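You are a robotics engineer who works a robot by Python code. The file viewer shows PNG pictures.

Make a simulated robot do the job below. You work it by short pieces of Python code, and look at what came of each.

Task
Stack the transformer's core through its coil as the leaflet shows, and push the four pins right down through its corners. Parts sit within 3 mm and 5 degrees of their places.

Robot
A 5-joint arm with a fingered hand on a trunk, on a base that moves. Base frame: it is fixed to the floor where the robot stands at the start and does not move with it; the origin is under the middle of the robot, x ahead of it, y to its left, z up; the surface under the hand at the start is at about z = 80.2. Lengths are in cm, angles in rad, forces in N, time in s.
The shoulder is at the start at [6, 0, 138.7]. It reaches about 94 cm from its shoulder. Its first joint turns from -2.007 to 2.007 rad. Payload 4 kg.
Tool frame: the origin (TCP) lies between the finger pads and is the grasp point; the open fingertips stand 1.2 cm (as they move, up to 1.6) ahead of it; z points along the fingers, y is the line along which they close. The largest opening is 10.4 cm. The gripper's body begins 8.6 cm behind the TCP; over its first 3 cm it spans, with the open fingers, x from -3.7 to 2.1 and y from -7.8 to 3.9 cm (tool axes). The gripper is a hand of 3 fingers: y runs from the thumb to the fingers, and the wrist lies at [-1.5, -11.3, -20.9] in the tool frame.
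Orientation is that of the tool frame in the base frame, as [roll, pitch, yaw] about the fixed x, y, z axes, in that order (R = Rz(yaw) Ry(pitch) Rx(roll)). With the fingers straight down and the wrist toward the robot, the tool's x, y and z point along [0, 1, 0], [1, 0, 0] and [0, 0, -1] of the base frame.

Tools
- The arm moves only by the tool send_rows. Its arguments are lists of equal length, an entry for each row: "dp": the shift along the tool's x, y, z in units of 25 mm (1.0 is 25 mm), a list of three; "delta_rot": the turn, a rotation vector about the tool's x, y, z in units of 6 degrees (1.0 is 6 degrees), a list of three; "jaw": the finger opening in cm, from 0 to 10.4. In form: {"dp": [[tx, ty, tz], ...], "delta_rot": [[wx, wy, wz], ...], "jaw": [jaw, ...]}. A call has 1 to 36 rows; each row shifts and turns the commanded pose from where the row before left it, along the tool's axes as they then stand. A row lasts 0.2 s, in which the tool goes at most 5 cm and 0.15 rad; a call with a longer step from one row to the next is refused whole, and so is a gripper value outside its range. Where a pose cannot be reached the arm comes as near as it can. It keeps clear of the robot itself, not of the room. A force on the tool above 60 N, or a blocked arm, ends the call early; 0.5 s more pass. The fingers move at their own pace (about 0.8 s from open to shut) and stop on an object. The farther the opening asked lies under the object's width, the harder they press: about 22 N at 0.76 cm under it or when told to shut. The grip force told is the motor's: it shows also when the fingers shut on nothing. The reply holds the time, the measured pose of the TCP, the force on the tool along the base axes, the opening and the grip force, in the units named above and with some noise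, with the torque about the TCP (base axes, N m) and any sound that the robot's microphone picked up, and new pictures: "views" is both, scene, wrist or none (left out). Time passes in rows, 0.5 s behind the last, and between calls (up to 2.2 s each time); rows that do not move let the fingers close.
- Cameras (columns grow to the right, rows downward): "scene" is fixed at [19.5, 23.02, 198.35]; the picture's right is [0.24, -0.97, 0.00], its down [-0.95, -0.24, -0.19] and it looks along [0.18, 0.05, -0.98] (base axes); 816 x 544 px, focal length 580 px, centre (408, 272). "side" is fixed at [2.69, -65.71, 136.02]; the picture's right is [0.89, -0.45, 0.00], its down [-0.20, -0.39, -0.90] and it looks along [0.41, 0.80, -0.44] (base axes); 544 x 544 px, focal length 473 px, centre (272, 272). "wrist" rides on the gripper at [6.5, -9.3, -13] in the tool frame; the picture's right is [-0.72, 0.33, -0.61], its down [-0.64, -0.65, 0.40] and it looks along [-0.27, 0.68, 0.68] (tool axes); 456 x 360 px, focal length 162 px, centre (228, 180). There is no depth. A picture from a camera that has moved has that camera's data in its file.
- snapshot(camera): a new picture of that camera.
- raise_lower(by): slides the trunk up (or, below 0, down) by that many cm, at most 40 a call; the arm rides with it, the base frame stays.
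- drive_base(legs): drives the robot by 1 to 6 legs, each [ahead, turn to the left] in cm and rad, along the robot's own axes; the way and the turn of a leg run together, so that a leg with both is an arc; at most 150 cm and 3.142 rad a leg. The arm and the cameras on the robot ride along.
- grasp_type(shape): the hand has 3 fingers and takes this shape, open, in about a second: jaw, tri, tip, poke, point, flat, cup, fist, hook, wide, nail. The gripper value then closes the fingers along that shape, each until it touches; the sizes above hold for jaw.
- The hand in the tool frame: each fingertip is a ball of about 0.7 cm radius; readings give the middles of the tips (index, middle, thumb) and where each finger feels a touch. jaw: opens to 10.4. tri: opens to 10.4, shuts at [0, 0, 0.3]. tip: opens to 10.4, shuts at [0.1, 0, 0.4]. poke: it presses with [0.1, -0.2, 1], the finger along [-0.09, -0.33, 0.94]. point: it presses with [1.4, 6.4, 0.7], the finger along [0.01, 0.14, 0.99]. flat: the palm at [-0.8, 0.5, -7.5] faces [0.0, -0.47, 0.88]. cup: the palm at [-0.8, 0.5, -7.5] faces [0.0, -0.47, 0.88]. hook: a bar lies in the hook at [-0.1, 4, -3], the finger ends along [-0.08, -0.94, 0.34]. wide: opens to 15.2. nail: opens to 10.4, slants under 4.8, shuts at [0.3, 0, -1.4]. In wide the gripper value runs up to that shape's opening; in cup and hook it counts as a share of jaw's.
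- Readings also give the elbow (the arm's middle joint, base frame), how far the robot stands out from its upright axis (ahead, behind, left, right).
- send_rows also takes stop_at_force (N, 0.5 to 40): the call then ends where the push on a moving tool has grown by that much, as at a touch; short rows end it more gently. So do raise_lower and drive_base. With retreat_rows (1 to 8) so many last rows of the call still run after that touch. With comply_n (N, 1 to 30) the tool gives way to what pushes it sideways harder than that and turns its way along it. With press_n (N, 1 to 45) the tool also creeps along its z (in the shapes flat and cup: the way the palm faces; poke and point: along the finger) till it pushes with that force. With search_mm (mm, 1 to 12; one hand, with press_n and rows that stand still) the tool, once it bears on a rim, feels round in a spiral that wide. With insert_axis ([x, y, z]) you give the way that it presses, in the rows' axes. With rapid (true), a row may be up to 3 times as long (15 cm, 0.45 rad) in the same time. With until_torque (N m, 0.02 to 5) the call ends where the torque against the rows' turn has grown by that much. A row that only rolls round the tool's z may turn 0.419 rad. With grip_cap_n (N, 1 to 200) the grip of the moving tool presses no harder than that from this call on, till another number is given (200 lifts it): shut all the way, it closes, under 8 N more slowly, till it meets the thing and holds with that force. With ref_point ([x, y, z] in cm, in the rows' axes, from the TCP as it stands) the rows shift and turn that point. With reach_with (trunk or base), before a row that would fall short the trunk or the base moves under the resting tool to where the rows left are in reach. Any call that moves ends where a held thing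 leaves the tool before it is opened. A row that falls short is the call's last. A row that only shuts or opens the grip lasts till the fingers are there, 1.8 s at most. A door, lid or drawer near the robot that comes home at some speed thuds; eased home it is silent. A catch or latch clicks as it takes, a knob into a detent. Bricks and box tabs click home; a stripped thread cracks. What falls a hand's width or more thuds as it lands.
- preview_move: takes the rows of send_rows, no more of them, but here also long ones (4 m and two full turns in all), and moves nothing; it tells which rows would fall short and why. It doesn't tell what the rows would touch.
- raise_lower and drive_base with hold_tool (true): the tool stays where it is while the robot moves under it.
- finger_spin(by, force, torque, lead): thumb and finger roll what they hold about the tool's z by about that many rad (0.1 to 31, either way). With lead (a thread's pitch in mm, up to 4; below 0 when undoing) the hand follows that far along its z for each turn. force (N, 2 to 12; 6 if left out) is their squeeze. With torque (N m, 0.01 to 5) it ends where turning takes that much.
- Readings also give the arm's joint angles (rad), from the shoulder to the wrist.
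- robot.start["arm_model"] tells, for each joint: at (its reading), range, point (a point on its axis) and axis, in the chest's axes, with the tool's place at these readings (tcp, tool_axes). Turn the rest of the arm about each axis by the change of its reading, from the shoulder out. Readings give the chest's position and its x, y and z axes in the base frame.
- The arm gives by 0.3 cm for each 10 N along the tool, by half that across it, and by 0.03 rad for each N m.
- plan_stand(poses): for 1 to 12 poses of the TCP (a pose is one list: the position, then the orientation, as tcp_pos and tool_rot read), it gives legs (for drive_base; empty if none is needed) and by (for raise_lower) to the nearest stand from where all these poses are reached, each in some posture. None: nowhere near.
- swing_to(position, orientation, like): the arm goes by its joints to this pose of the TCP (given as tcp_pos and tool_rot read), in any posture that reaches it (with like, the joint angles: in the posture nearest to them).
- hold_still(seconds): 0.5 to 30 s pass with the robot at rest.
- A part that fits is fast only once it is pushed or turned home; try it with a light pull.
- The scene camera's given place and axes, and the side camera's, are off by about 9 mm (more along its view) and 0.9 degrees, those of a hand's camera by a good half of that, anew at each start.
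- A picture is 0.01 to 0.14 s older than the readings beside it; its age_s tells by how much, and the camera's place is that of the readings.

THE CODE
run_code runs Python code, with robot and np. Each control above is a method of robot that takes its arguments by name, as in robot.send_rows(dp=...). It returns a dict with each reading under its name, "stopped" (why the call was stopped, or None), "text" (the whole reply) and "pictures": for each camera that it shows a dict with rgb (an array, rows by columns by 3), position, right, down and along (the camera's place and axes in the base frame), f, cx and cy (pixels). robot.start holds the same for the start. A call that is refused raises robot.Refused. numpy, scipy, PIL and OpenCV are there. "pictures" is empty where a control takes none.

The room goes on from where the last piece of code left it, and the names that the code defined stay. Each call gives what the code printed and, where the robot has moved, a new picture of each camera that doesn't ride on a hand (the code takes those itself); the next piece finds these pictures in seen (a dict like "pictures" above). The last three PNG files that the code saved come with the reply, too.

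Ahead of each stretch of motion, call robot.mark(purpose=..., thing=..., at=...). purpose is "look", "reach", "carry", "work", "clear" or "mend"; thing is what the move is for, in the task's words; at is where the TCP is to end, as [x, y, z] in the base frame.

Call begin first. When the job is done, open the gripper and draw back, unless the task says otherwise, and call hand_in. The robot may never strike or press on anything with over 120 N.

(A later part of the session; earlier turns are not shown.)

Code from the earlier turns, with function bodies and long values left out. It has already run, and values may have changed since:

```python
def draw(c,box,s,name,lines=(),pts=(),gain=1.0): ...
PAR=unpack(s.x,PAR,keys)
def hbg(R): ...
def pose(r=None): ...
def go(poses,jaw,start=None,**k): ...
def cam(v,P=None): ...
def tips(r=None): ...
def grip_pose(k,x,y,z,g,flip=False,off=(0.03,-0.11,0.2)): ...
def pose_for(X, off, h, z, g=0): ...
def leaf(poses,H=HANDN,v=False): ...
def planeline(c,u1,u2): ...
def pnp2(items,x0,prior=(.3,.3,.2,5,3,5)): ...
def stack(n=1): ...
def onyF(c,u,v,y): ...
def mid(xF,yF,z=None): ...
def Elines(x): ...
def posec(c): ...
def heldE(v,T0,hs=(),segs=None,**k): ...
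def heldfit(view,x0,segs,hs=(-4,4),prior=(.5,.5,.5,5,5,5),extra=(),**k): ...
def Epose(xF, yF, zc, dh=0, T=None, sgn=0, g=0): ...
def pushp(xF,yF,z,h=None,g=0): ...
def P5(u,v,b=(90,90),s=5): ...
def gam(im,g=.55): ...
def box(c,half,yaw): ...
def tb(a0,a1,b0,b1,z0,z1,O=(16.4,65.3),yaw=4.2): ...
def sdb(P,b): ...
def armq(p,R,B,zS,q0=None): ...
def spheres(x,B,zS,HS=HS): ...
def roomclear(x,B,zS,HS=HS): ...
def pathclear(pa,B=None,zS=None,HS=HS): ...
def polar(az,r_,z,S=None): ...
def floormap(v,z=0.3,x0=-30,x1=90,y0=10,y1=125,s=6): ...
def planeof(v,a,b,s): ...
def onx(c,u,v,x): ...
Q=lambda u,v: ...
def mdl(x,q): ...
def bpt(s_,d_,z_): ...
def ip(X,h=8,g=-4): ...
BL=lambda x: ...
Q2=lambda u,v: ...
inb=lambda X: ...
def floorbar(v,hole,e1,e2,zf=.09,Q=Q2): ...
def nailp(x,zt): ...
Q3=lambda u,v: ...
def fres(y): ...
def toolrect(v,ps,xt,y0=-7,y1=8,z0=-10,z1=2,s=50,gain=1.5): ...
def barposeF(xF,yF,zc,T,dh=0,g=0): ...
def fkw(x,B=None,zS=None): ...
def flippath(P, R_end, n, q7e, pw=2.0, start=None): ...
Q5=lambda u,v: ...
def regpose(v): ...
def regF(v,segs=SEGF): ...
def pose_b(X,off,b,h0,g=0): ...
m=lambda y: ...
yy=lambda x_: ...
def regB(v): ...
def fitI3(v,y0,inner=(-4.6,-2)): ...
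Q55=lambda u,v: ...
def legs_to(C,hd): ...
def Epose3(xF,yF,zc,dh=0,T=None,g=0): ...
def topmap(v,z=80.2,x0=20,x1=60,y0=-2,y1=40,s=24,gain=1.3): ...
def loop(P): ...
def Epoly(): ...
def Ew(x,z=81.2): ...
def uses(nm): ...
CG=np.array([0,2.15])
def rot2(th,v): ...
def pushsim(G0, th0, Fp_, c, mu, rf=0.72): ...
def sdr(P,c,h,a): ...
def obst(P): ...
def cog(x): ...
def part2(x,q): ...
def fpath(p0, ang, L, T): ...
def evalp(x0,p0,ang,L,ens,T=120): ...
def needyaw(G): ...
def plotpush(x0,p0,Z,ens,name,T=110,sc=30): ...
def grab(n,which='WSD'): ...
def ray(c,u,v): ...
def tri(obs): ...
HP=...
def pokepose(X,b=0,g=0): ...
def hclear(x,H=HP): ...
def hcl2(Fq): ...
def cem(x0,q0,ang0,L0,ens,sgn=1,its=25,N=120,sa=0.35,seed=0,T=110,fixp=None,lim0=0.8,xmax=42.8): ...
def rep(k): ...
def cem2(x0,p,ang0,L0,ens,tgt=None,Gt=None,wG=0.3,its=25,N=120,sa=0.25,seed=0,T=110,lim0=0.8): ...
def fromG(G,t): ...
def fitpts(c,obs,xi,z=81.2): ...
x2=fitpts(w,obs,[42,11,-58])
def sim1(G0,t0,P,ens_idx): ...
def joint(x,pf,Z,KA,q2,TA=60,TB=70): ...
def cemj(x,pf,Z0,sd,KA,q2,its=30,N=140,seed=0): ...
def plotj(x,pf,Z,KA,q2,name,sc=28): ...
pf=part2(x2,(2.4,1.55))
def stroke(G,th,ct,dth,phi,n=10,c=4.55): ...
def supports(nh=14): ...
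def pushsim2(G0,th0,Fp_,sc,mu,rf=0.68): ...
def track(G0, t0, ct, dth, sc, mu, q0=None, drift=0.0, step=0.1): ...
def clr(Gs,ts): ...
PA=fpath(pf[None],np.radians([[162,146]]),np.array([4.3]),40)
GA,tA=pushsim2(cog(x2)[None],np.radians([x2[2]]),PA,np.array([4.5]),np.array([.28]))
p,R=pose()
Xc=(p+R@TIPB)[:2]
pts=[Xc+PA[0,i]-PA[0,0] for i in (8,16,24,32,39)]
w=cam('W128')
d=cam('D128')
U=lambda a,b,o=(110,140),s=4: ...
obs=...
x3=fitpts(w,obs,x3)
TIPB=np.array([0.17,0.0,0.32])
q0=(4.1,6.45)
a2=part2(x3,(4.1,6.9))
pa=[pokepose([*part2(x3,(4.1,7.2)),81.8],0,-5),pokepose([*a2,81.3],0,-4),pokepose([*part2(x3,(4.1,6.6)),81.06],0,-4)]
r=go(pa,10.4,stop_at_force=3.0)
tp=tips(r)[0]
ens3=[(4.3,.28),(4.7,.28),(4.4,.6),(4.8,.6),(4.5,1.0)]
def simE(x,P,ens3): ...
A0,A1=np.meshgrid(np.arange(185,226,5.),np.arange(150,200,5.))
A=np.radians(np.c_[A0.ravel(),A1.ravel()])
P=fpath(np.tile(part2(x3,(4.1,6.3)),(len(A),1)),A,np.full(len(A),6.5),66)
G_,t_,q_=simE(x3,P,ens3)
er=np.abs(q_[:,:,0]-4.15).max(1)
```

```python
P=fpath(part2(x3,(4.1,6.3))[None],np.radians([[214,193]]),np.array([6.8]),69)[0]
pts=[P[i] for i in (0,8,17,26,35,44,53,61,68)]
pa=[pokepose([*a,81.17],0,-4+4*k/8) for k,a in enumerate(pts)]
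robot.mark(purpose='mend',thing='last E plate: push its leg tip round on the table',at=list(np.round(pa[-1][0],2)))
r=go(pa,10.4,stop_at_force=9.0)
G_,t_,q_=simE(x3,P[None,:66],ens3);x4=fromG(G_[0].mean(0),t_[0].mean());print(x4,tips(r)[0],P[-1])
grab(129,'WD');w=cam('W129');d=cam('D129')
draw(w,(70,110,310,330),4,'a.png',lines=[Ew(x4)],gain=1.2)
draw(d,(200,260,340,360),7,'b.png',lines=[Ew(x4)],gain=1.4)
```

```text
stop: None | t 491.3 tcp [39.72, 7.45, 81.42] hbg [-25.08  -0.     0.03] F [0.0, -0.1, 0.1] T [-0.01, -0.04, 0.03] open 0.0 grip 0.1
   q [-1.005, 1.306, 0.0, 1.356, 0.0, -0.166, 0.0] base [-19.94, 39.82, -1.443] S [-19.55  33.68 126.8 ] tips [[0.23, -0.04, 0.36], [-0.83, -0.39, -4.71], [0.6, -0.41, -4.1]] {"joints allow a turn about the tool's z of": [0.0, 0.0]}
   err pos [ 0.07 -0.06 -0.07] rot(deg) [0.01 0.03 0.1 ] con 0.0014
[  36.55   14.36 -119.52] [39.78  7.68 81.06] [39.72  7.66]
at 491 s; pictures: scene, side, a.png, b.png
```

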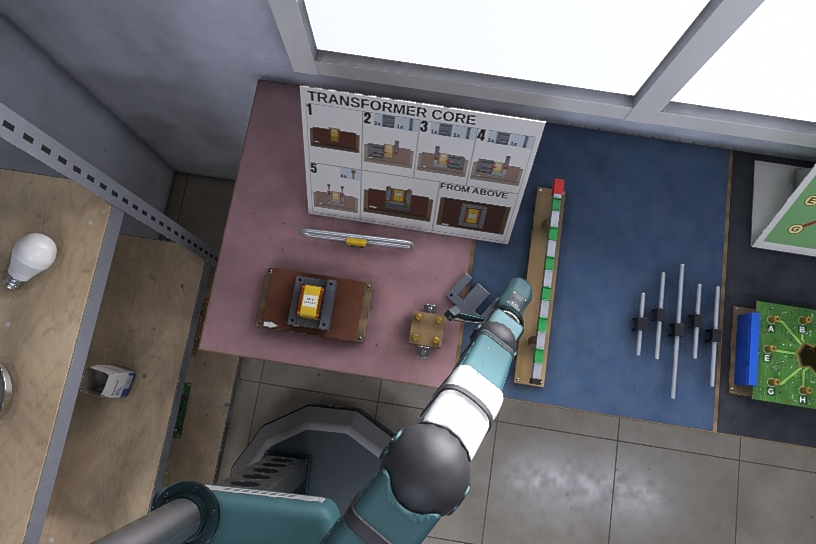

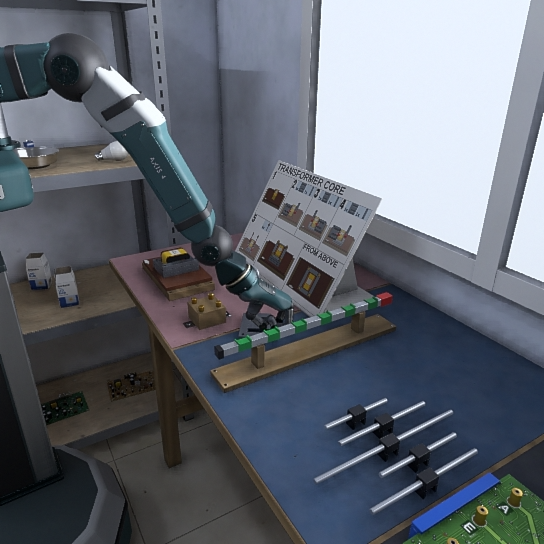

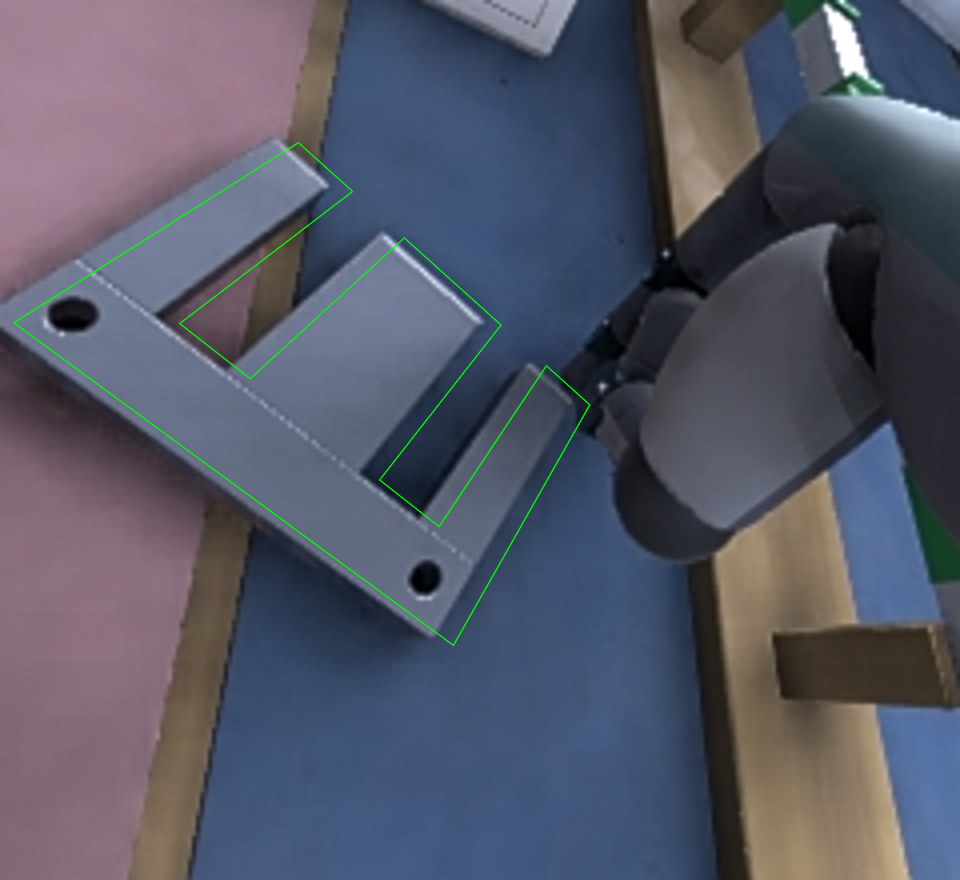

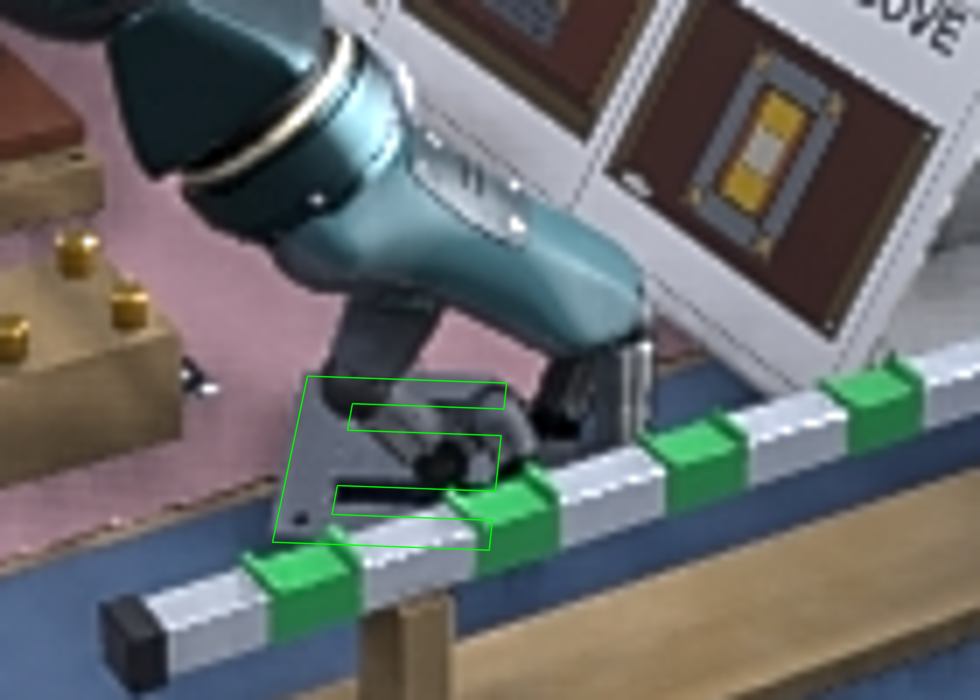

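```python
U=lambda a,b,o=(70,110),s=4:(o[0]+a/s,o[1]+b/s)
obs=[((4,0),U(425,578)),((-4,0),U(71,315)),((4.8,-.8),U(434,635)),((4.8,5.6),U(573,402)),((3.2,5.6),U(531,364)),((1.6,5.6),U(484,320)),((-1.6,5.6),U(386,234)),((-3.2,5.6),U(329,183)),((-4.8,5.6),U(276,138))]
x4=fitpts(w,obs,x4);PAR['E1f']=x4;tp=tips()[0];qf=rot2(-np.radians(x4[2]),tp[:2]-x4[:2]);print(cog(x4),qf)
A0,A1=np.meshgrid(np.arange(160,216,5.),np.arange(120,190,5.));A=np.radians(np.c_[A0.ravel(),A1.ravel()])
st=part2(x4,(qf[0],6.3))
for L_ in (6.0,7.0):
    P=fpath(np.tile(st,(len(A),1)),A,np.full(len(A),L_),int(L_*10))
    G_,t_,q_=simE(x4,P,ens3)
    er=np.abs(q_[:,:,0]-4.25).max(1)+np.abs(q_[:,:,1]-6.28).max(1)*2
    for i in np.argsort(er)[:5]:
        xm=fromG(G_[i].mean(0),t_[i].mean())
        print(L_,np.degrees(A[i]),t_[i].round(),q_[i,:,0],G_[i].mean(0),clr(G_[i],np.radians(t_[i])).round(2))
```

```text
[  36.58   14.8  -119.21] rms px 0.7249926259877567
[38.45 13.75] [4.65 6.27]
6.0 [175. 140.] [-155. -153. -155. -153. -154.] [4.24 4.26 4.24 4.26 4.24] [36.34 15.5 ] 0.95
6.0 [170. 140.] [-155. -153. -154. -153. -154.] [4.24 4.26 4.24 4.26 4.25] [36.42 15.75] 0.89
6.0 [175. 135.] [-155. -153. -154. -153. -154.] [4.24 4.26 4.24 4.26 4.25] [36.47 15.73] 0.94
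6.0 [175. 145.] [-155. -153. -155. -153. -154.] [4.24 4.26 4.24 4.26 4.24] [36.22 15.27] 1.03
6.0 [170. 145.] [-155. -153. -154. -153. -154.] [4.24 4.26 4.24 4.26 4.24] [36.3  15.52] 0.9
7.0 [185. 120.] [-161. -158. -160. -158. -160.] [4.18 4.22 4.19 4.22 4.18] [36.4  16.07] 0.68
7.0 [185. 125.] [-161. -158. -160. -158. -160.] [4.25 4.29 4.19 4.22 4.18] [36.25 15.84] 0.89
7.0 [180. 125.] [-161. -159. -160. -158. -160.] [4.18 4.21 4.17 4.2  4.18] [36.31 16.1 ] 0.63
7.0 [185. 130.] [-161. -158. -160. -158. -160.] [4.27 4.31 4.19 4.22 4.17] [36.1  15.59] 0.84
7.0 [165. 145.] [-161. -159. -161. -158. -160.] [4.25 4.24 4.18 4.19 4.17] [36.   15.94] 0.65
at 491 s; pictures: none, as the robot has not moved
```

```python
for L_,a0,a1 in ((6.0,180,150),(6.0,185,155),(6.0,190,155),(6.5,185,150),(6.5,180,158),(7,185,150),(5.5,185,155)):
    P=fpath(st[None],np.radians([[a0,a1]]),np.array([L_]),int(L_*10));G_,t_,q_=simE(x4,P,ens3)
    PC,GC,tC=track(G_[0].mean(0),np.radians(t_[0].mean()),'C1',t_[0].mean()+213,4.5,.5,q0=(-4.3,-1.5))
    print(L_,a0,a1,t_[0].round(),q_[0,:,0],G_[0].mean(0),clr(G_[0],np.radians(t_[0])).round(2),'C',PC[0],GC[-1],clr(GC[:20],tC[:20]).round(2),clr(GC[-5:],tC[-5:]).round(2),hcl2(PC).min().round(2))
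```

```text
6.0 180 150 [-154. -153. -155. -153. -154.] [4.46 4.45 4.25 4.25 4.23] [36.14 14.81] 1.37 C [38.39 19.99] [37.44 10.58] 1.46 1.39 1.02
6.0 185 155 [-145. -143. -153. -152. -154.] [5.76 5.88 4.72 4.67 4.34] [36.43 14.51] 1.7 C [38.27 19.85] [38.02 10.09] 1.87 0.86 0.9
6.0 190 155 [-132. -131. -142. -141. -153.] [6.71 6.73 5.99 5.99 4.63] [37.06 14.23] 2.01 C [37.97 19.79] [39.33  9.38] 2.49 0.05 0.62
6.5 185 150 [-152. -148. -156. -155. -157.] [5.42 5.59 4.58 4.51 4.2 ] [36.18 14.73] 1.46 C [38.43 19.9 ] [37.49 10.5 ] 1.56 1.31 1.05
6.5 180 158 [-150. -149. -155. -154. -156.] [5.59 5.59 4.84 4.77 4.54] [36.2  14.69] 1.48 C [38.37 19.89] [37.55 10.43] 1.6 1.23 1.0
7 185 150 [-145. -143. -158. -157. -160.] [6.23 6.3  4.78 4.7  4.33] [36.24 14.66] 1.32 C [38.38 19.88] [37.61 10.36] 1.65 1.15 1.0
5.5 185 155 [-149. -148. -151. -149. -151.] [4.95 5.02 4.55 4.51 4.27] [36.4  14.52] 1.69 C [38.27 19.84] [37.95 10.08] 1.85 0.85 0.9
at 491 s; pictures: none, as the robot has not moved
```

```python
P=fpath(st[None],np.radians([[180,148]]),np.array([6.1]),62)[0]
pa=[pokepose([*P[i],81.2],0,0) for i in (8,17,26,35,44,53,61)]
robot.mark(purpose='mend',thing='last E plate: push its leg tip round on the table',at=list(np.round(pa[-1][0],2)))
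r=go(pa,10.4,stop_at_force=9.0)
G_,t_,q_=simE(x4,P[None],ens3);x5=fromG(G_[0].mean(0),t_[0].mean());print(x5,tips(r)[0],P[-1])
grab(130,'WD');w=cam('W130');d=cam('D130')
draw(w,(70,70,310,290),4,'a.png',lines=[Ew(x5)],gain=1.2)
draw(d,(200,260,340,360),7,'b.png',lines=[Ew(x5)],gain=1.4)
```

```text
stop: None | t 494.1 tcp [33.84, 9.33, 81.6] hbg [-26.06   0.11  -0.15] F [0.2, -0.1, 0.0] T [-0.01, 0.01, 0.0] open 0.0 grip 0.0
   q [-0.991, 1.215, 0.0, 1.62, 0.0, -0.339, 0.003] base [-19.94, 39.82, -1.443] S [-19.56  33.69 126.8 ] tips [[0.29, -0.01, 0.33], [-0.83, -0.39, -4.71], [0.61, -0.34, -4.07]] {"joints allow a turn about the tool's z of": [0.0, 0.0]}
   err pos [-0.1   0.16  0.08] rot(deg) [ 0.04 -0.18  0.02] con 0.0012
[  35.18   16.84 -154.49] [33.96  9.6  81.27] [34.02  9.32]
at 494 s; pictures: scene, side, a.png, b.png
```

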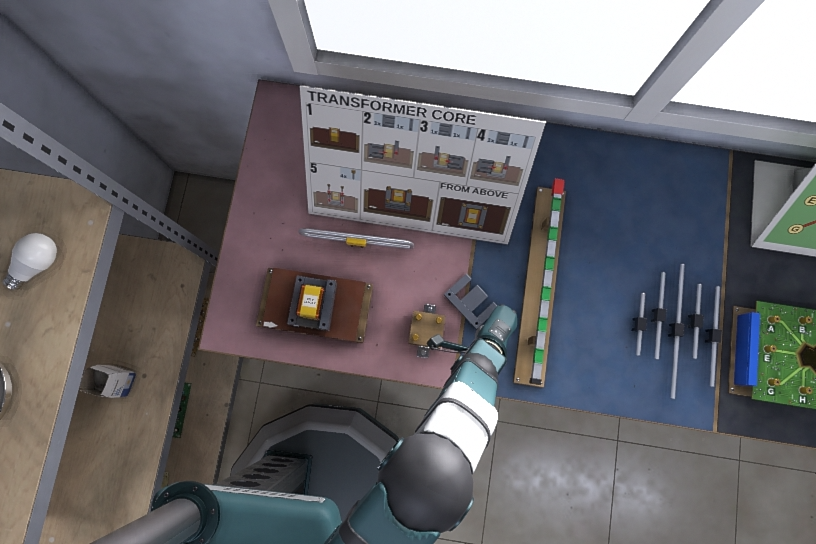

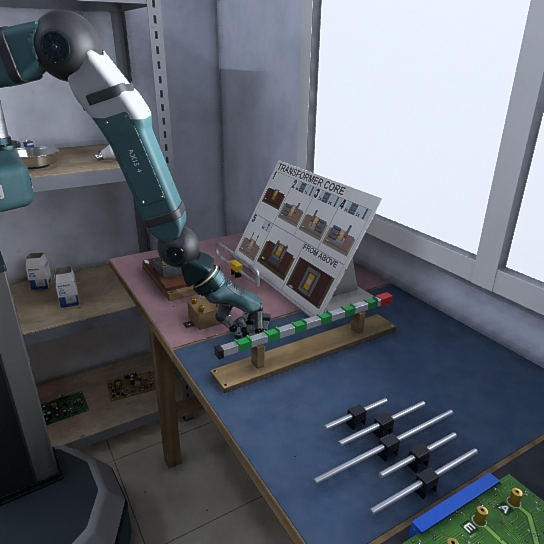

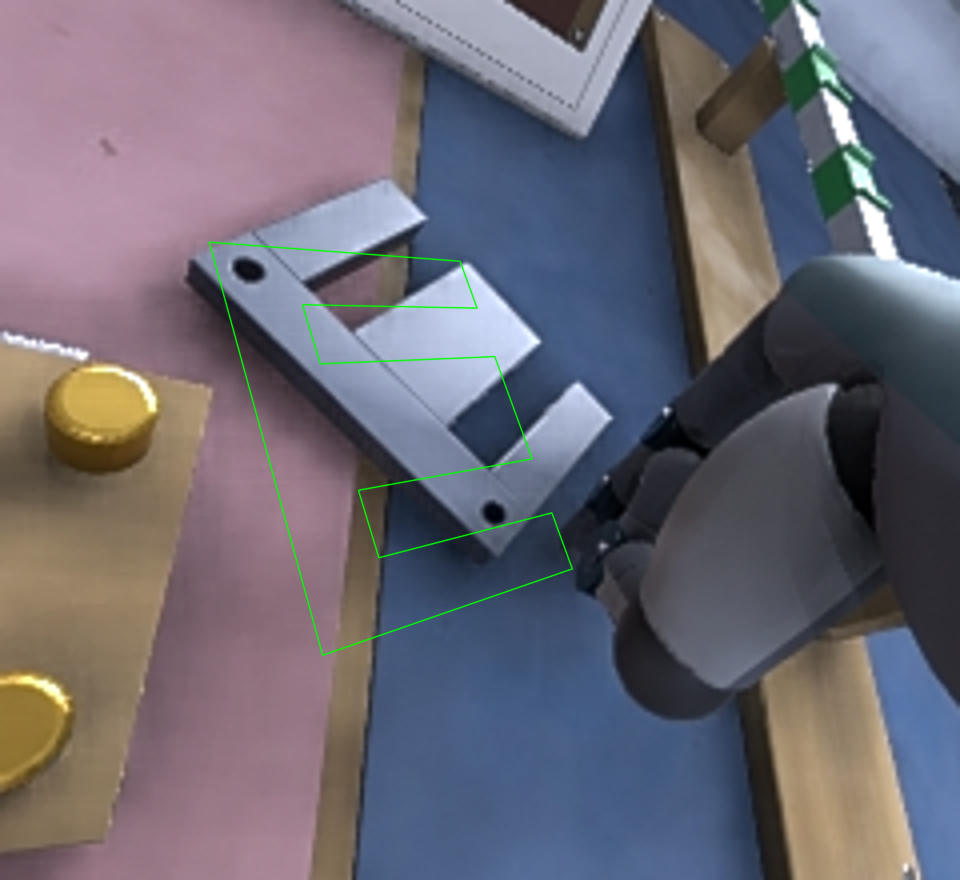

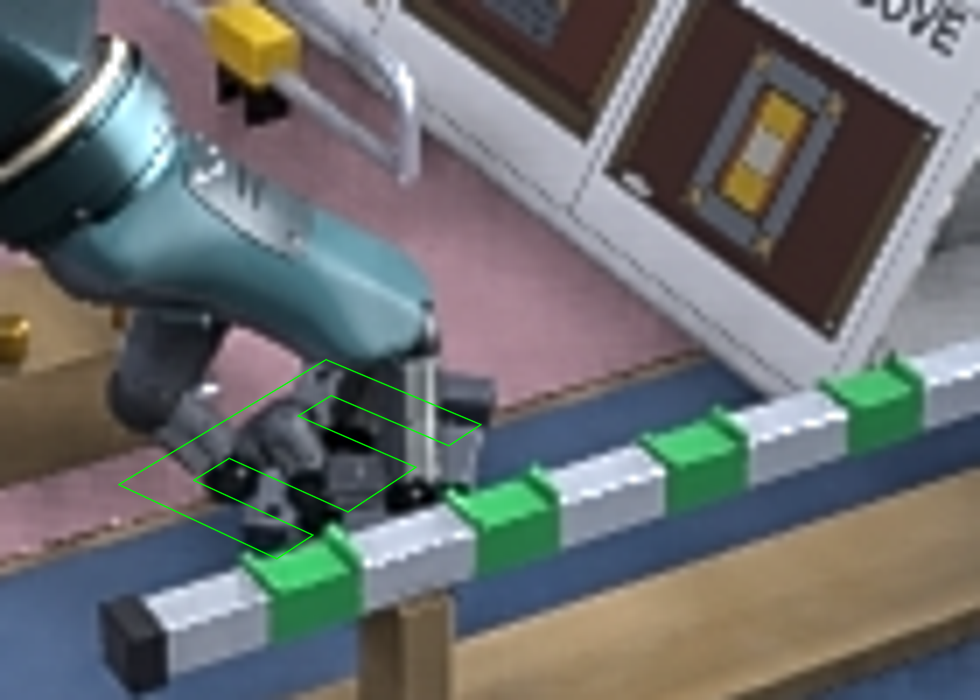

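```python
U=lambda a,b,o=(70,70),s=4:(o[0]+a/s,o[1]+b/s)
obs=[((4,0),U(494,513)),((-4,0),U(248,269)),((4.8,-.8),U(499,556)),((4.8,5.6),U(613,418)),((3.2,5.6),U(579,381)),((1.6,5.6),U(542,341)),((-1.6,5.6),U(468,262)),((-3.2,5.6),U(428,217)),((-4.8,5.6),U(390,179)),((-4.8,-.8),U(190,262))]
x5=fitpts(w,obs,x4);PAR['E1f']=x5;tp=tips()[0];qf=rot2(-np.radians(x5[2]),tp[:2]-x5[:2]);print(cog(x5),qf)
ens3=[(4.3,.25),(4.7,.25),(4.4,.5),(4.8,.5),(4.5,.9)]
for y0_ in (0.0,0.4):
  st=part2(x5,(5.5,y0_))
  for L_,a0,a1 in ((5,70,45),(5,80,50),(5,85,60),(6,75,40),(6,85,45),(7,80,35),(7,70,35)):
    P=fpath(st[None],np.radians([[a0,a1]]),np.array([float(L_)]),int(L_*10));G_,t_,q_=simE(x5,P,ens3)
    print(y0_,L_,a0,a1,t_[0].round(),q_[0,:,1],G_[0].mean(0),clr(G_[0],np.radians(t_[0])).round(2),P[0,-1],hcl2(P).min().round(2))
```

```text
[  36.52   15.41 -123.99] rms px 0.3834905536272193
[38.31 14.21] [6.25 1.12]
0.0 5 70 45 [-145. -143. -145. -143. -144.] [0.25 0.23 0.24 0.22 0.24] [41.67 16.71] 3.13 [36.11 15.03] 1.33
0.0 5 80 50 [-149. -147. -149. -147. -148.] [0.3  0.28 0.3  0.27 0.29] [41.17 16.66] 2.55 [35.54 15.33] 1.01
0.0 5 85 60 [-152. -150. -151. -149. -151.] [0.34 0.31 0.33 0.3  0.32] [40.61 16.68] 2.04 [34.94 15.58] 0.74
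0.0 6 75 40 [-151. -149. -150. -148. -150.] [0.32 0.29 0.31 0.29 0.31] [42.28 17.03] 2.75 [36.62 15.83] 0.62
0.0 6 85 45 [-155. -153. -155. -152. -154.] [0.38 0.35 0.37 0.34 0.36] [41.64 16.99] 2.25 [35.93 16.18] 0.26
0.0 7 80 35 [-157. -154. -156. -153. -156.] [0.39 0.36 0.39 0.35 0.38] [42.83 17.28] 2.27 [37.11 16.6 ] 0.1
0.0 7 70 35 [-152. -150. -152. -149. -151.] [0.34 0.31 0.33 0.3  0.32] [43.32 17.38] 1.71 [37.64 16.32] 0.58
0.4 5 70 45 [-142. -141. -142. -140. -142.] [0.62 0.6  0.61 0.6  0.61] [41.69 17.02] 3.11 [36.45 14.81] 1.57
0.4 5 80 50 [-147. -145. -147. -145. -146.] [0.68 0.65 0.67 0.65 0.66] [41.24 16.94] 2.53 [35.87 15.11] 1.25
0.4 5 85 60 [-151. -148. -150. -148. -149.] [0.72 0.69 0.71 0.69 0.71] [40.72 16.91] 1.99 [35.27 15.36] 0.97
0.4 6 75 40 [-148. -146. -147. -145. -147.] [0.68 0.66 0.68 0.65 0.67] [42.34 17.4 ] 2.63 [36.95 15.61] 0.87
0.4 6 85 45 [-153. -151. -152. -150. -152.] [0.75 0.72 0.74 0.71 0.73] [41.76 17.31] 2.28 [36.26 15.95] 0.48
0.4 7 80 35 [-154. -151. -153. -150. -152.] [0.75 0.72 0.75 0.71 0.74] [42.95 17.71] 2.09 [37.45 16.38] 0.43
0.4 7 70 35 [-148. -146. -148. -145. -147.] [0.69 0.66 0.68 0.65 0.67] [43.37 17.86] 1.58 [37.98 16.09] 0.93
at 494 s; pictures: none, as the robot has not moved
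```

```python
d8=cam('D128');w8=cam('W128');p8,R8=posec(w8)
def attool(c,u,v,xt,p_,R_):
    o,a=ray(c,u,v);o=R_.T@(o-p_);a=R_.T@a;return o+a*(xt-o[0])/a[0]
for nm,u,v,xt in (('dark ball',617,338,-1.0),('thumb knuckle',525,272,0.5),('thumb link low',560,325,0.5),('thumb base',560,200,0.5),('index tip',688,400,0.2),('PIP mid',795,332,-1.5)):
    print(nm,attool(d8,200+u/7,260+v/7,xt,p8,R8))
for xt in (1.5,1.0,0.5,0): print(xt,attool(w8,110+510/4,140+385/4,xt,p8,R8))
HP[0]=[0.6,-3.2,-4.0,1.3];HP[1]=[0.5,-3.2,-6,1.6]
```

```text
dark ball [-1.   -1.66 -2.69]
thumb knuckle [ 0.5  -4.14 -4.46]
thumb link low [ 0.5  -3.23 -2.49]
thumb base [ 0.5  -2.9  -6.75]
index tip [0.2  0.46 0.51]
PIP mid [-1.5   3.63 -2.45]
1.5 [ 1.5  -4.93 -5.54]
1.0 [ 1.   -4.49 -4.8 ]
0.5 [ 0.5  -4.04 -4.07]
0 [ 0.   -3.6  -3.33]
at 494 s; pictures: none, as the robot has not moved
```

```python
HP=np.array([[0.6,-4.3,-4.4,1.25],[0.3,-3.1,-3.4,.9],[0,-2,-2.8,.9],[0.5,-3.3,-6.8,1.7],[-1,3.1,-2.7,1.0],[-1,0.3,-2.6,.9],[-0.8,3.5,-7.5,3],[-0.8,-1,-10,3.4],[-1.2,-6,-14,4.2],[6.5,-9.3,-13,2.6]])
st=part2(x5,(5.5,0.15))
for L_,a0,a1 in ((5,82,55),(5.3,82,52),(5,85,60),(4.6,88,62)):
    P=fpath(st[None],np.radians([[a0,a1]]),np.array([float(L_)]),int(L_*10));G_,t_,q_=simE(x5,P,ens3)
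    PC,GC,tC=track(G_[0].mean(0),np.radians(t_[0].mean()),'C1',t_[0].mean()+210,4.5,.4,q0=(-4.2,-1.5))
    print(L_,a0,a1,t_[0].round(),q_[0,:,1],G_[0].mean(0),[np.min([hclear(pokepose([*f,81.2],0,g),HP) for f in P[0,::4]]).round(2) for g in(0,8,14)],'C',PC[0],PC[-1],GC[-1],clr(GC,tC).round(2),hclear(pokepose([*PC[0],81.2],0,0),HP).min().round(1))
```

```text
5 82 55 [-150. -148. -149. -147. -149.] [0.46 0.44 0.46 0.43 0.45] [40.95 16.77] [np.float64(0.95), np.float64(1.56), np.float64(1.98)] C [42.65 22.07] [46.3  13.31] [41.12 12.14] 2.29 3.8
5.3 82 52 [-151. -149. -151. -148. -150.] [0.48 0.45 0.47 0.44 0.46] [41.21 16.88] [np.float64(0.8), np.float64(1.42), np.float64(1.75)] C [43.   22.15] [46.48 13.32] [41.28 12.25] 2.25 4.1
5 85 60 [-151. -149. -151. -149. -150.] [0.48 0.45 0.47 0.45 0.47] [40.66 16.76] [np.float64(0.87), np.float64(1.48), np.float64(1.86)] C [42.48 22.02] [45.87 13.31] [40.56 12.19] 2.02 3.6
4.6 88 62 [-150. -148. -149. -147. -149.] [0.46 0.43 0.45 0.43 0.45] [40.32 16.58] [np.float64(1.04), np.float64(1.65), np.float64(2.07)] C [41.99 21.89] [45.67 13.14] [40.49 11.95] 2.16 3.2
at 494 s; pictures: none, as the robot has not moved
```

```python
P=fpath(st[None],np.radians([[83,54]]),np.array([5.3]),54)[0]
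pa=[pokepose([*part2(x5,(6.05,0.45)),81.22],0,2),pokepose([*P[0],81.2],0,4)]+[pokepose([*P[i],81.2],0,min(8,5+k)) for k,i in enumerate((9,18,27,36,45,53))]
robot.mark(purpose='mend',thing='last E plate: push its spine end round on the table',at=list(np.round(pa[-1][0],2)))
r=go(pa,10.4,stop_at_force=9.0)
G_,t_,q_=simE(x5,P[None,:52],ens3);x6=fromG(G_[0].mean(0),t_[0].mean());print(x6,tips(r)[0],P[-1])
if r['stopped'] is None:
    e=P[-1];tg=part2(x6,(-4.1,-2.3))
    pa=[pokepose([*(e+np.array([-0.15,-0.15])),82.3],0,8),pokepose([*(e+(tg-e)*0.25),83.3],0,7),pokepose([*(e+(tg-e)*0.6),83.5],0,4),pokepose([*(e+(tg-e)*0.88),83.1],0,1),pokepose([*tg,82.5],0,0)]
    print([hclear(a,HP).min().round(1) for a in pa])
    robot.mark(purpose='mend',thing='last E plate: fingertip to the far end of its spine',at=list(np.round(pa[-1][0],2)))
    r=go(pa,10.4)
grab(131,'WD');w=cam('W131');d=cam('D131')
draw(w,(150,140,390,360),4,'a.png',lines=[Ew(x6)],gain=1.2)
draw(d,(200,260,340,360),7,'b.png',lines=[Ew(x6)],gain=1.4)
```

```text
stop: None | t 497.2 tcp [35.5, 15.39, 81.43] hbg [-20.08   0.12   8.23] F [0.0, -1.2, 1.1] T [0.0, 0.02, 0.0] open 0.0 grip 0.1
   q [-1.098, 1.211, 0.0, 1.546, 0.0, -0.119, 0.005] base [-19.94, 39.82, -1.443] S [-19.55  33.68 126.8 ] tips [[0.12, 0.01, 0.31], [-0.83, -0.39, -4.71], [0.61, -0.34, -4.07]] {'touch': [[0.76, 0.44, 0.21], None, None], "joints allow a turn about the tool's z of": [0.0, 0.0]}
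   err pos [ 0.02 -0.08 -0.09] rot(deg) [ 0.19  0.17 -0.3 ] con -0.0002
[  39.87   18.66 -149.5 ] [35.51 15.52 81.12] [35.49 15.64]
[np.float64(2.2), np.float64(2.1), np.float64(2.9), np.float64(3.8), np.float64(4.0)]
stop: None | t 498.7 tcp [42.26, 22.47, 82.76] hbg [-11.56  -0.17  -0.03] F [-0.3, 0.7, 0.9] T [0.02, 0.02, -0.01] open 0.0 grip 0.1
   q [-1.243, 1.237, 0.0, 1.475, 0.0, -0.216, -0.002] base [-19.94, 39.82, -1.443] S [-19.54  33.68 126.81] tips [[0.36, 0.06, 0.32], [-0.83, -0.39, -4.71], [0.59, -0.32, -4.13]] {"joints allow a turn about the tool's z of": [0.0, 0.0]}
   err pos [ 0.06 -0.08 -0.06] rot(deg) [-0.18  0.    0.02] con -0.002
at 499 s; pictures: scene, side, a.png, b.png
```

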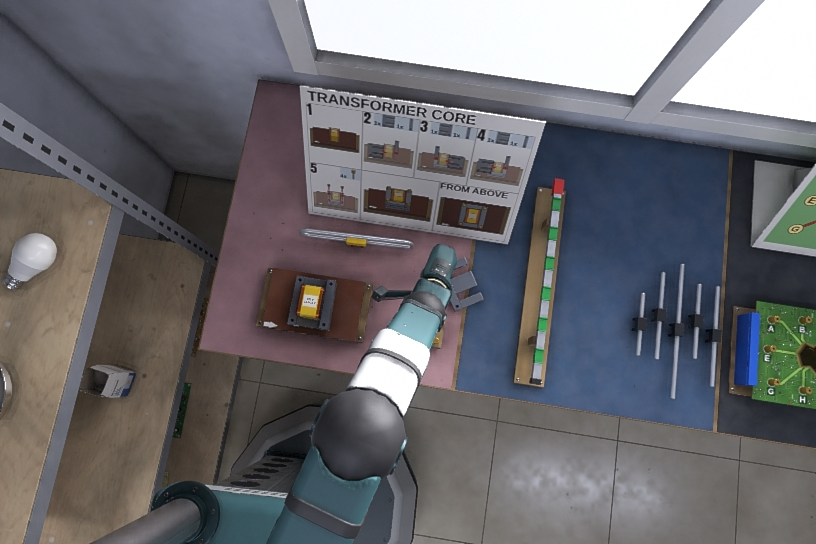

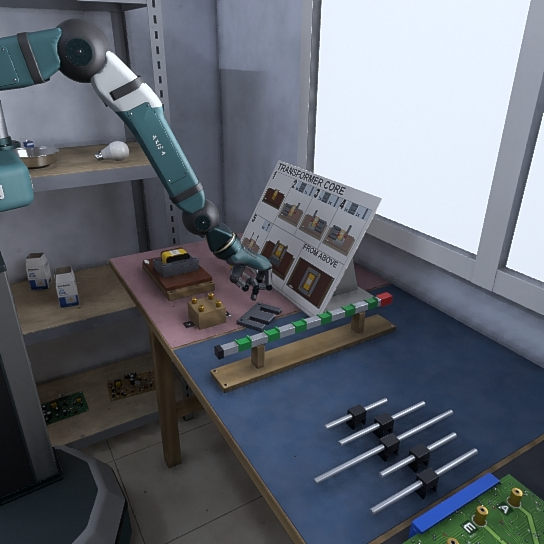

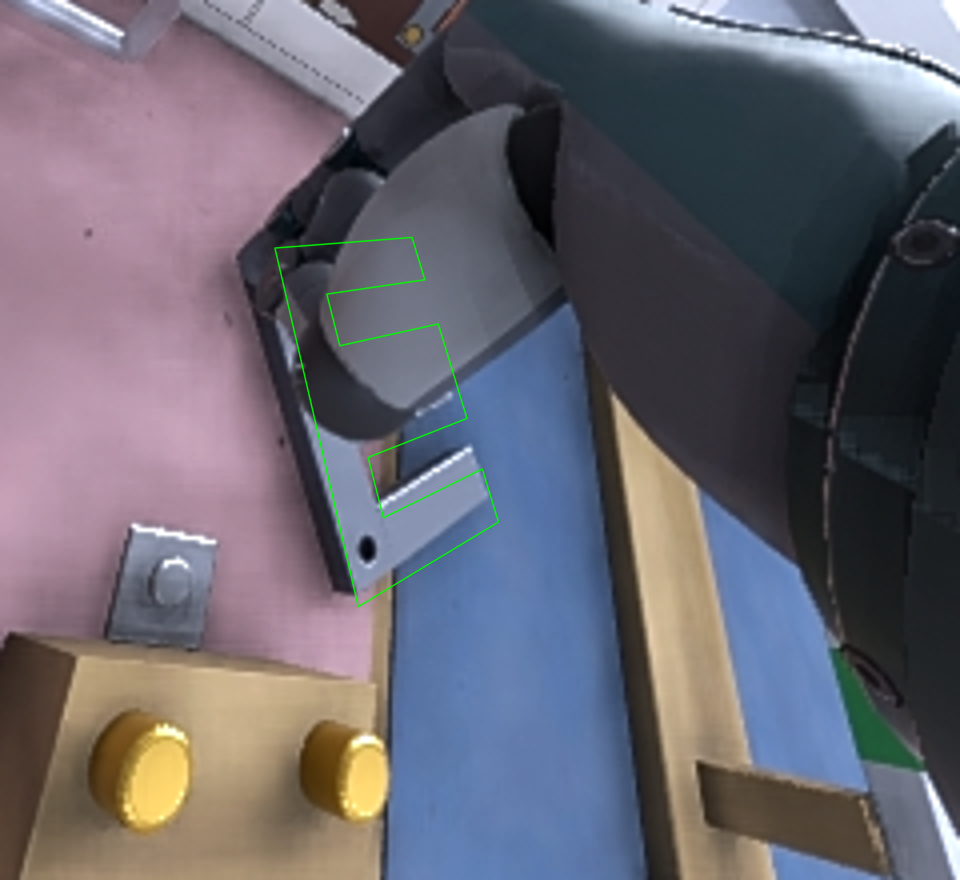

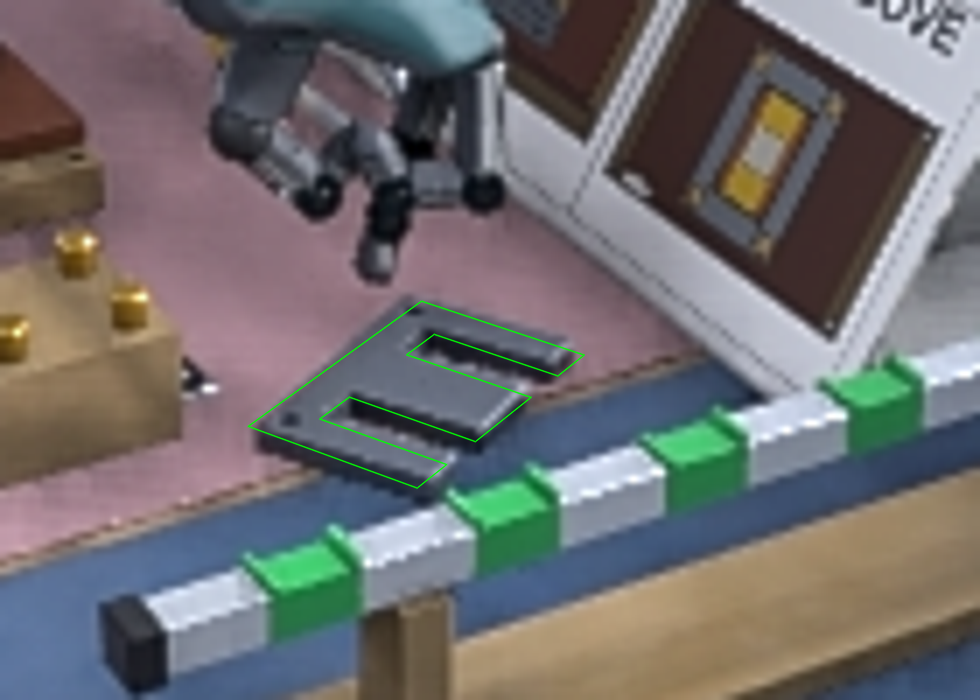

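```python
U=lambda a,b,o=(150,140),s=4:(o[0]+a/s,o[1]+b/s)
obs=[((4,0),U(367,548)),((4.8,-.8),U(357,596)),((4.8,5.6),U(488,497)),((3.2,5.6),U(471,447)),((3.2,.8),U(380,505)),((1.6,5.6),U(453,394))]
x6w=fitpts(w,obs,x6)
V=lambda a,b:(200+a/7,260+b/7)
obs2=[((4,0),V(290,418)),((-4,0),V(413,311)),((4.8,-.8),V(252,428)),((-4.8,-.8),V(410,294)),((-4.8,5.6),V(581,347))]
x6d=fitpts(d,obs2,x6)
x6=np.r_[x6w[:2],0.5*(x6w[2]+x6d[2])];x6[:2]=part2(x6w,(4,1))-rot2(np.radians(x6[2]),np.array([4,1.]));print(x6,cog(x6))
draw(d,(200,260,340,360),7,'b.png',lines=[Ew(x6)],gain=1.4)
ens3=[(4.3,.25),(4.7,.25),(4.4,.5),(4.8,.5),(4.5,.9)]
st=part2(x6,(-3.9,-1.5))
for L_,a0,a1 in ((9,-45,-90),(9.5,-45,-90),(9.5,-40,-85),(9.5,-50,-90),(9.5,-50,-100),(10,-45,-95)):
    P=fpath(st[None],np.radians([[a0,a1]]),np.array([float(L_)]),int(L_*10));G_,t_,q_=simE(x6,P,ens3)
    print(L_,a0,a1,t_[0].round(),q_[0,:,0],G_[0].mean(0),clr(G_[0],np.radians(t_[0])).round(2),P[0,-1],needyaw(G_[0].mean(0))-360)
```

```text
[  39.91   19.15 -144.47] rms px 0.41100542044338906
[  39.88   18.92 -145.55] rms px 0.3672014574572666
[  39.94   19.12 -145.01] [41.17 17.36]
9 -45 -90 [-205. -201. -204. -201. -203.] [-3.2  -3.25 -3.21 -3.25 -3.22] [41.25 12.4 ] 3.25 [45.63 14.49] -211.12277094639123
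9.5 -45 -90 [-208. -204. -207. -203. -206.] [-3.21 -3.21 -3.17 -3.22 -3.18] [41.35 12.17] 2.85 [45.81 14.04] -211.284740918616
9.5 -40 -85 [-207. -203. -207. -203. -205.] [-3.48 -3.34 -3.18 -3.22 -3.19] [42.04 12.47] 3.11 [46.55 14.38] -210.83206243584237
9.5 -50 -90 [-209. -205. -207. -204. -206.] [-3.08 -3.13 -3.17 -3.22 -3.18] [41.02 11.98] 2.7 [45.46 13.84] -211.5410792950569
9.5 -50 -100 [-210. -206. -208. -204. -207.] [-2.95 -3.06 -3.17 -3.22 -3.18] [40.23 11.88] 2.61 [44.65 13.7 ] -211.8671770628027
10 -45 -95 [-212. -208. -211. -207. -210.] [-3.13 -3.17 -3.13 -3.18 -3.14] [41.06 11.87] 2.43 [45.58 13.49] -211.62393704561435
at 499 s; pictures: b.png
```

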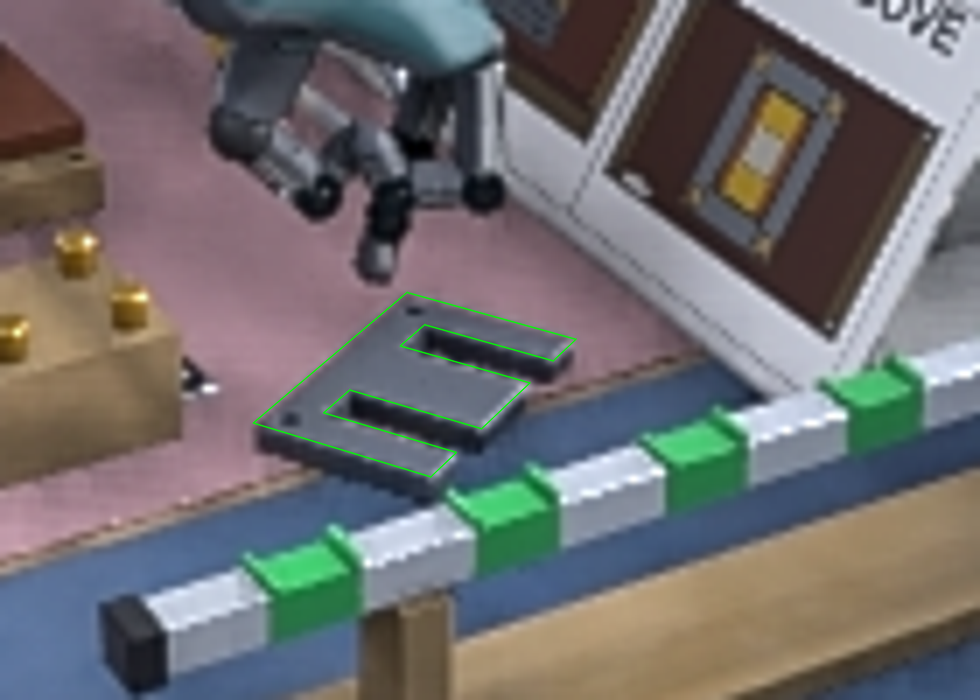

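```python
P=fpath(st[None],np.radians([[-45,-95]]),np.array([10.0]),101)[0]
pa=[pokepose([*part2(x6,(-3.95,-2.3)),81.85]),pokepose([*part2(x6,(-3.9,-2.0)),81.3]),pokepose([*P[0],81.2])]+[pokepose([*P[i],81.2]) for i in (9,18,27,36,45,54,63,72,81,90)]
print(leaf(pa))
robot.mark(purpose='mend',thing='last E plate: push its spine round on the table',at=list(np.round(pa[-1][0],2)))
r=go(pa,10.4,stop_at_force=9.0)
G_,t_,q_=simE(x6,P[None,:89],ens3);x7=fromG(G_[0].mean(0),t_[0].mean());print(x7,tips(r)[0],P[90])
grab(132,'WD');w=cam('W132');d=cam('D132')
draw(w,(150,140,390,360),4,'a.png',lines=[Ew(x7)],gain=1.2)
draw(d,(200,260,340,360),7,'b.png',lines=[Ew(x7)],gain=1.4)
```

```text
2.6
stop: None | t 503.6 tcp [45.66, 14.53, 81.58] hbg [-17.64  -0.     0.32] F [0.4, 0.7, 0.2] T [-0.01, 0.01, -0.05] open 0.0 grip 0.0
   q [-1.136, 1.367, 0.0, 1.189, 0.0, -0.054, 0.0] base [-19.94, 39.82, -1.443] S [-19.54  33.69 126.8 ] tips [[0.28, -0.19, 0.22], [-0.83, -0.39, -4.71], [0.59, -0.32, -4.13]] {'touch': [[-0.28, -0.28, 0.52], None, None], "joints allow a turn about the tool's z of": [0.0, 0.0]}
   err pos [0.08 0.2  0.06] rot(deg) [0.1  0.31 0.18] con 0.0001
[  42.07   14.51 -201.64] [45.56 14.85 81.36] [45.63 14.49]
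at 504 s; pictures: scene, side, a.png, b.png
```

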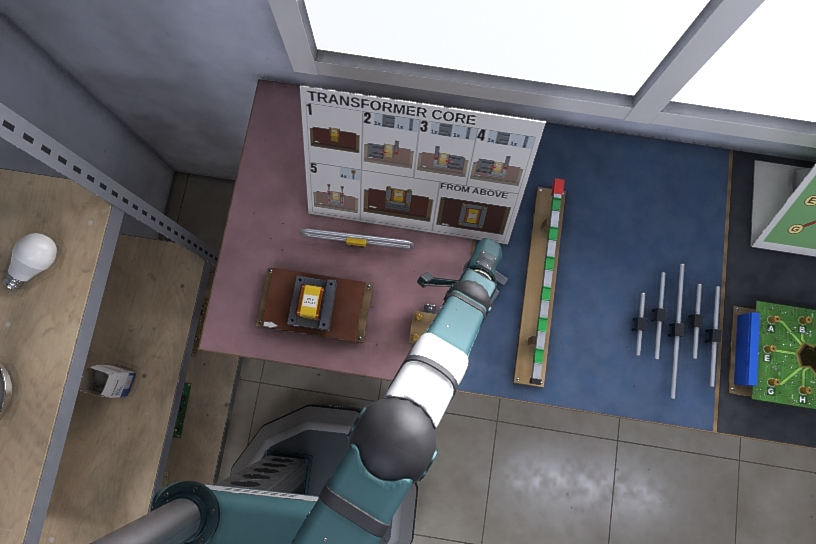

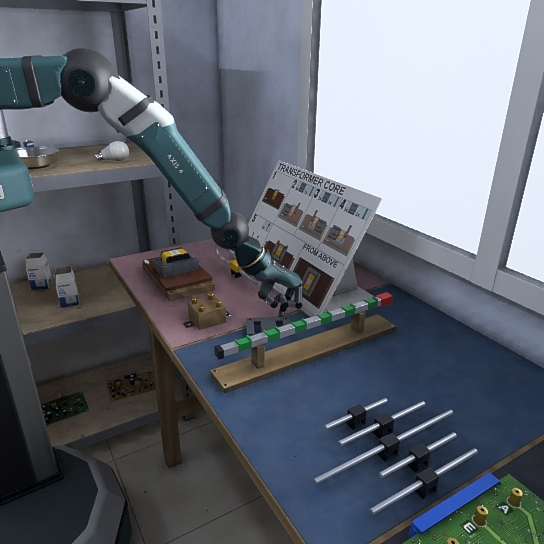

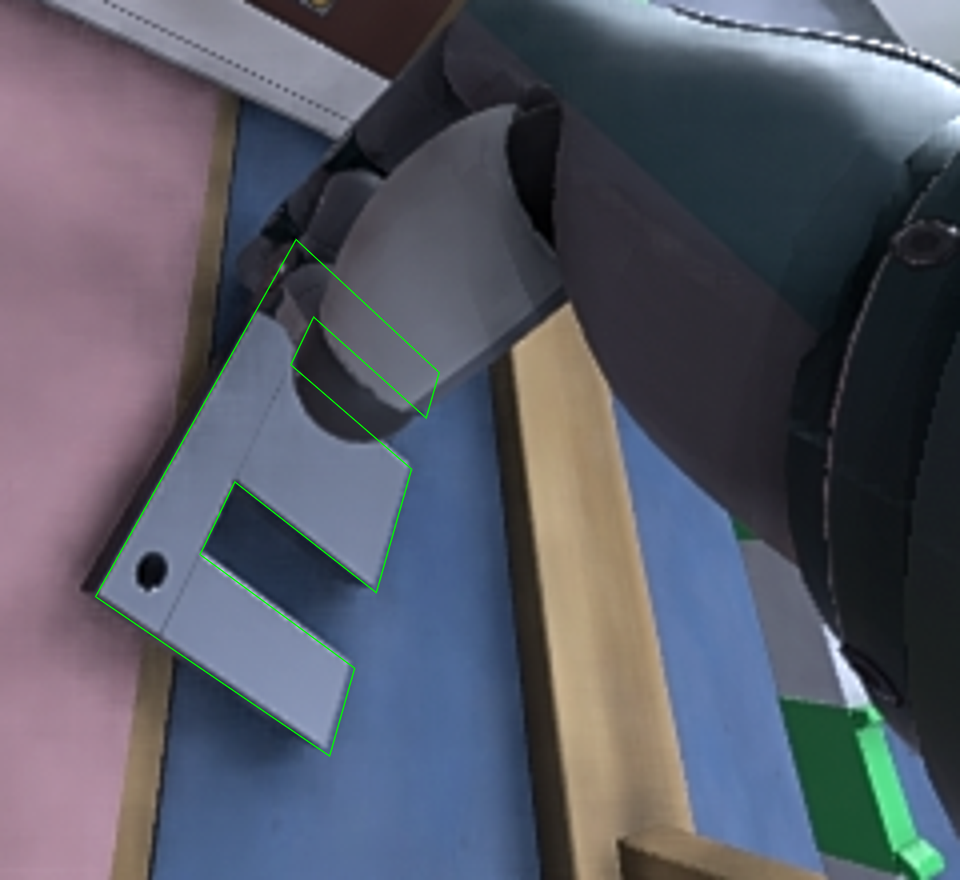

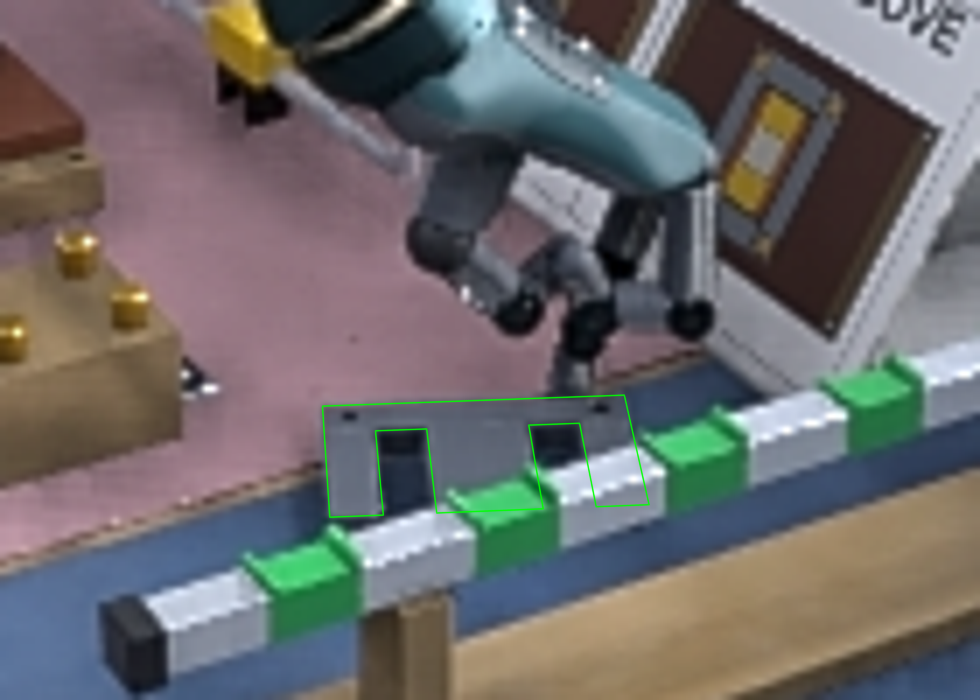

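```python
p,R=pose();Xc=(p+R@TIPB)
dirv=np.array([np.cos(np.radians(-97)),np.sin(np.radians(-97))])
pa=[pokepose([*(Xc[:2]+dirv*s),81.18]) for s in (0.6,1.2)]
robot.mark(purpose='mend',thing='last E plate: push its spine round on the table',at=list(np.round(pa[-1][0],2)))
r=go(pa,10.4,stop_at_force=9.0)
P2=np.vstack([P[:89],P[88]+dirv*np.arange(1,13)[:,None]*0.1])
G_,t_,q_=simE(x6,P2[None],ens3);x8=fromG(G_[0].mean(0),t_[0].mean());x8[2]+=360;print(x8,cog(x8))
PAR['E1g']=x8
gp=grip_pose('E1g',0,2.12,81.0,0)
print(gp[0],hbg(gp[1]))
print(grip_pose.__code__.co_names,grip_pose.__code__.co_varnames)
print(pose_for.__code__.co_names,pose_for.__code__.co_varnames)
```

```text
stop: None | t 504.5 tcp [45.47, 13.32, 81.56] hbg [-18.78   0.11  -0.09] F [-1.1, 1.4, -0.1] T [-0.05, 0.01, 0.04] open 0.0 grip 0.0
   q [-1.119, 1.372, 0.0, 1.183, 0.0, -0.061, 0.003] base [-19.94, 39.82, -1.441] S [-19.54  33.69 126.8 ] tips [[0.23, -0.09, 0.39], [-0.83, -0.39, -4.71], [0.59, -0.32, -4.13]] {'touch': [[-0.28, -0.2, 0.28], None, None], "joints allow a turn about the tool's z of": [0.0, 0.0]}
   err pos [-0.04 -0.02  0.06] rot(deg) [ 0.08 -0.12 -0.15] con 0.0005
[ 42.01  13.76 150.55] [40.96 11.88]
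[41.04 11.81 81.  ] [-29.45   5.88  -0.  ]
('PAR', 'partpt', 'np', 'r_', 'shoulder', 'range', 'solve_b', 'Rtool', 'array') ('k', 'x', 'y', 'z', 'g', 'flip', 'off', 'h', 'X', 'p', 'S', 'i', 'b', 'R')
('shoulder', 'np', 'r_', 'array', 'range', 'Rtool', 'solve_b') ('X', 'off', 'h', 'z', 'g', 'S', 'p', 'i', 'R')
at 505 s; pictures: scene, side
```

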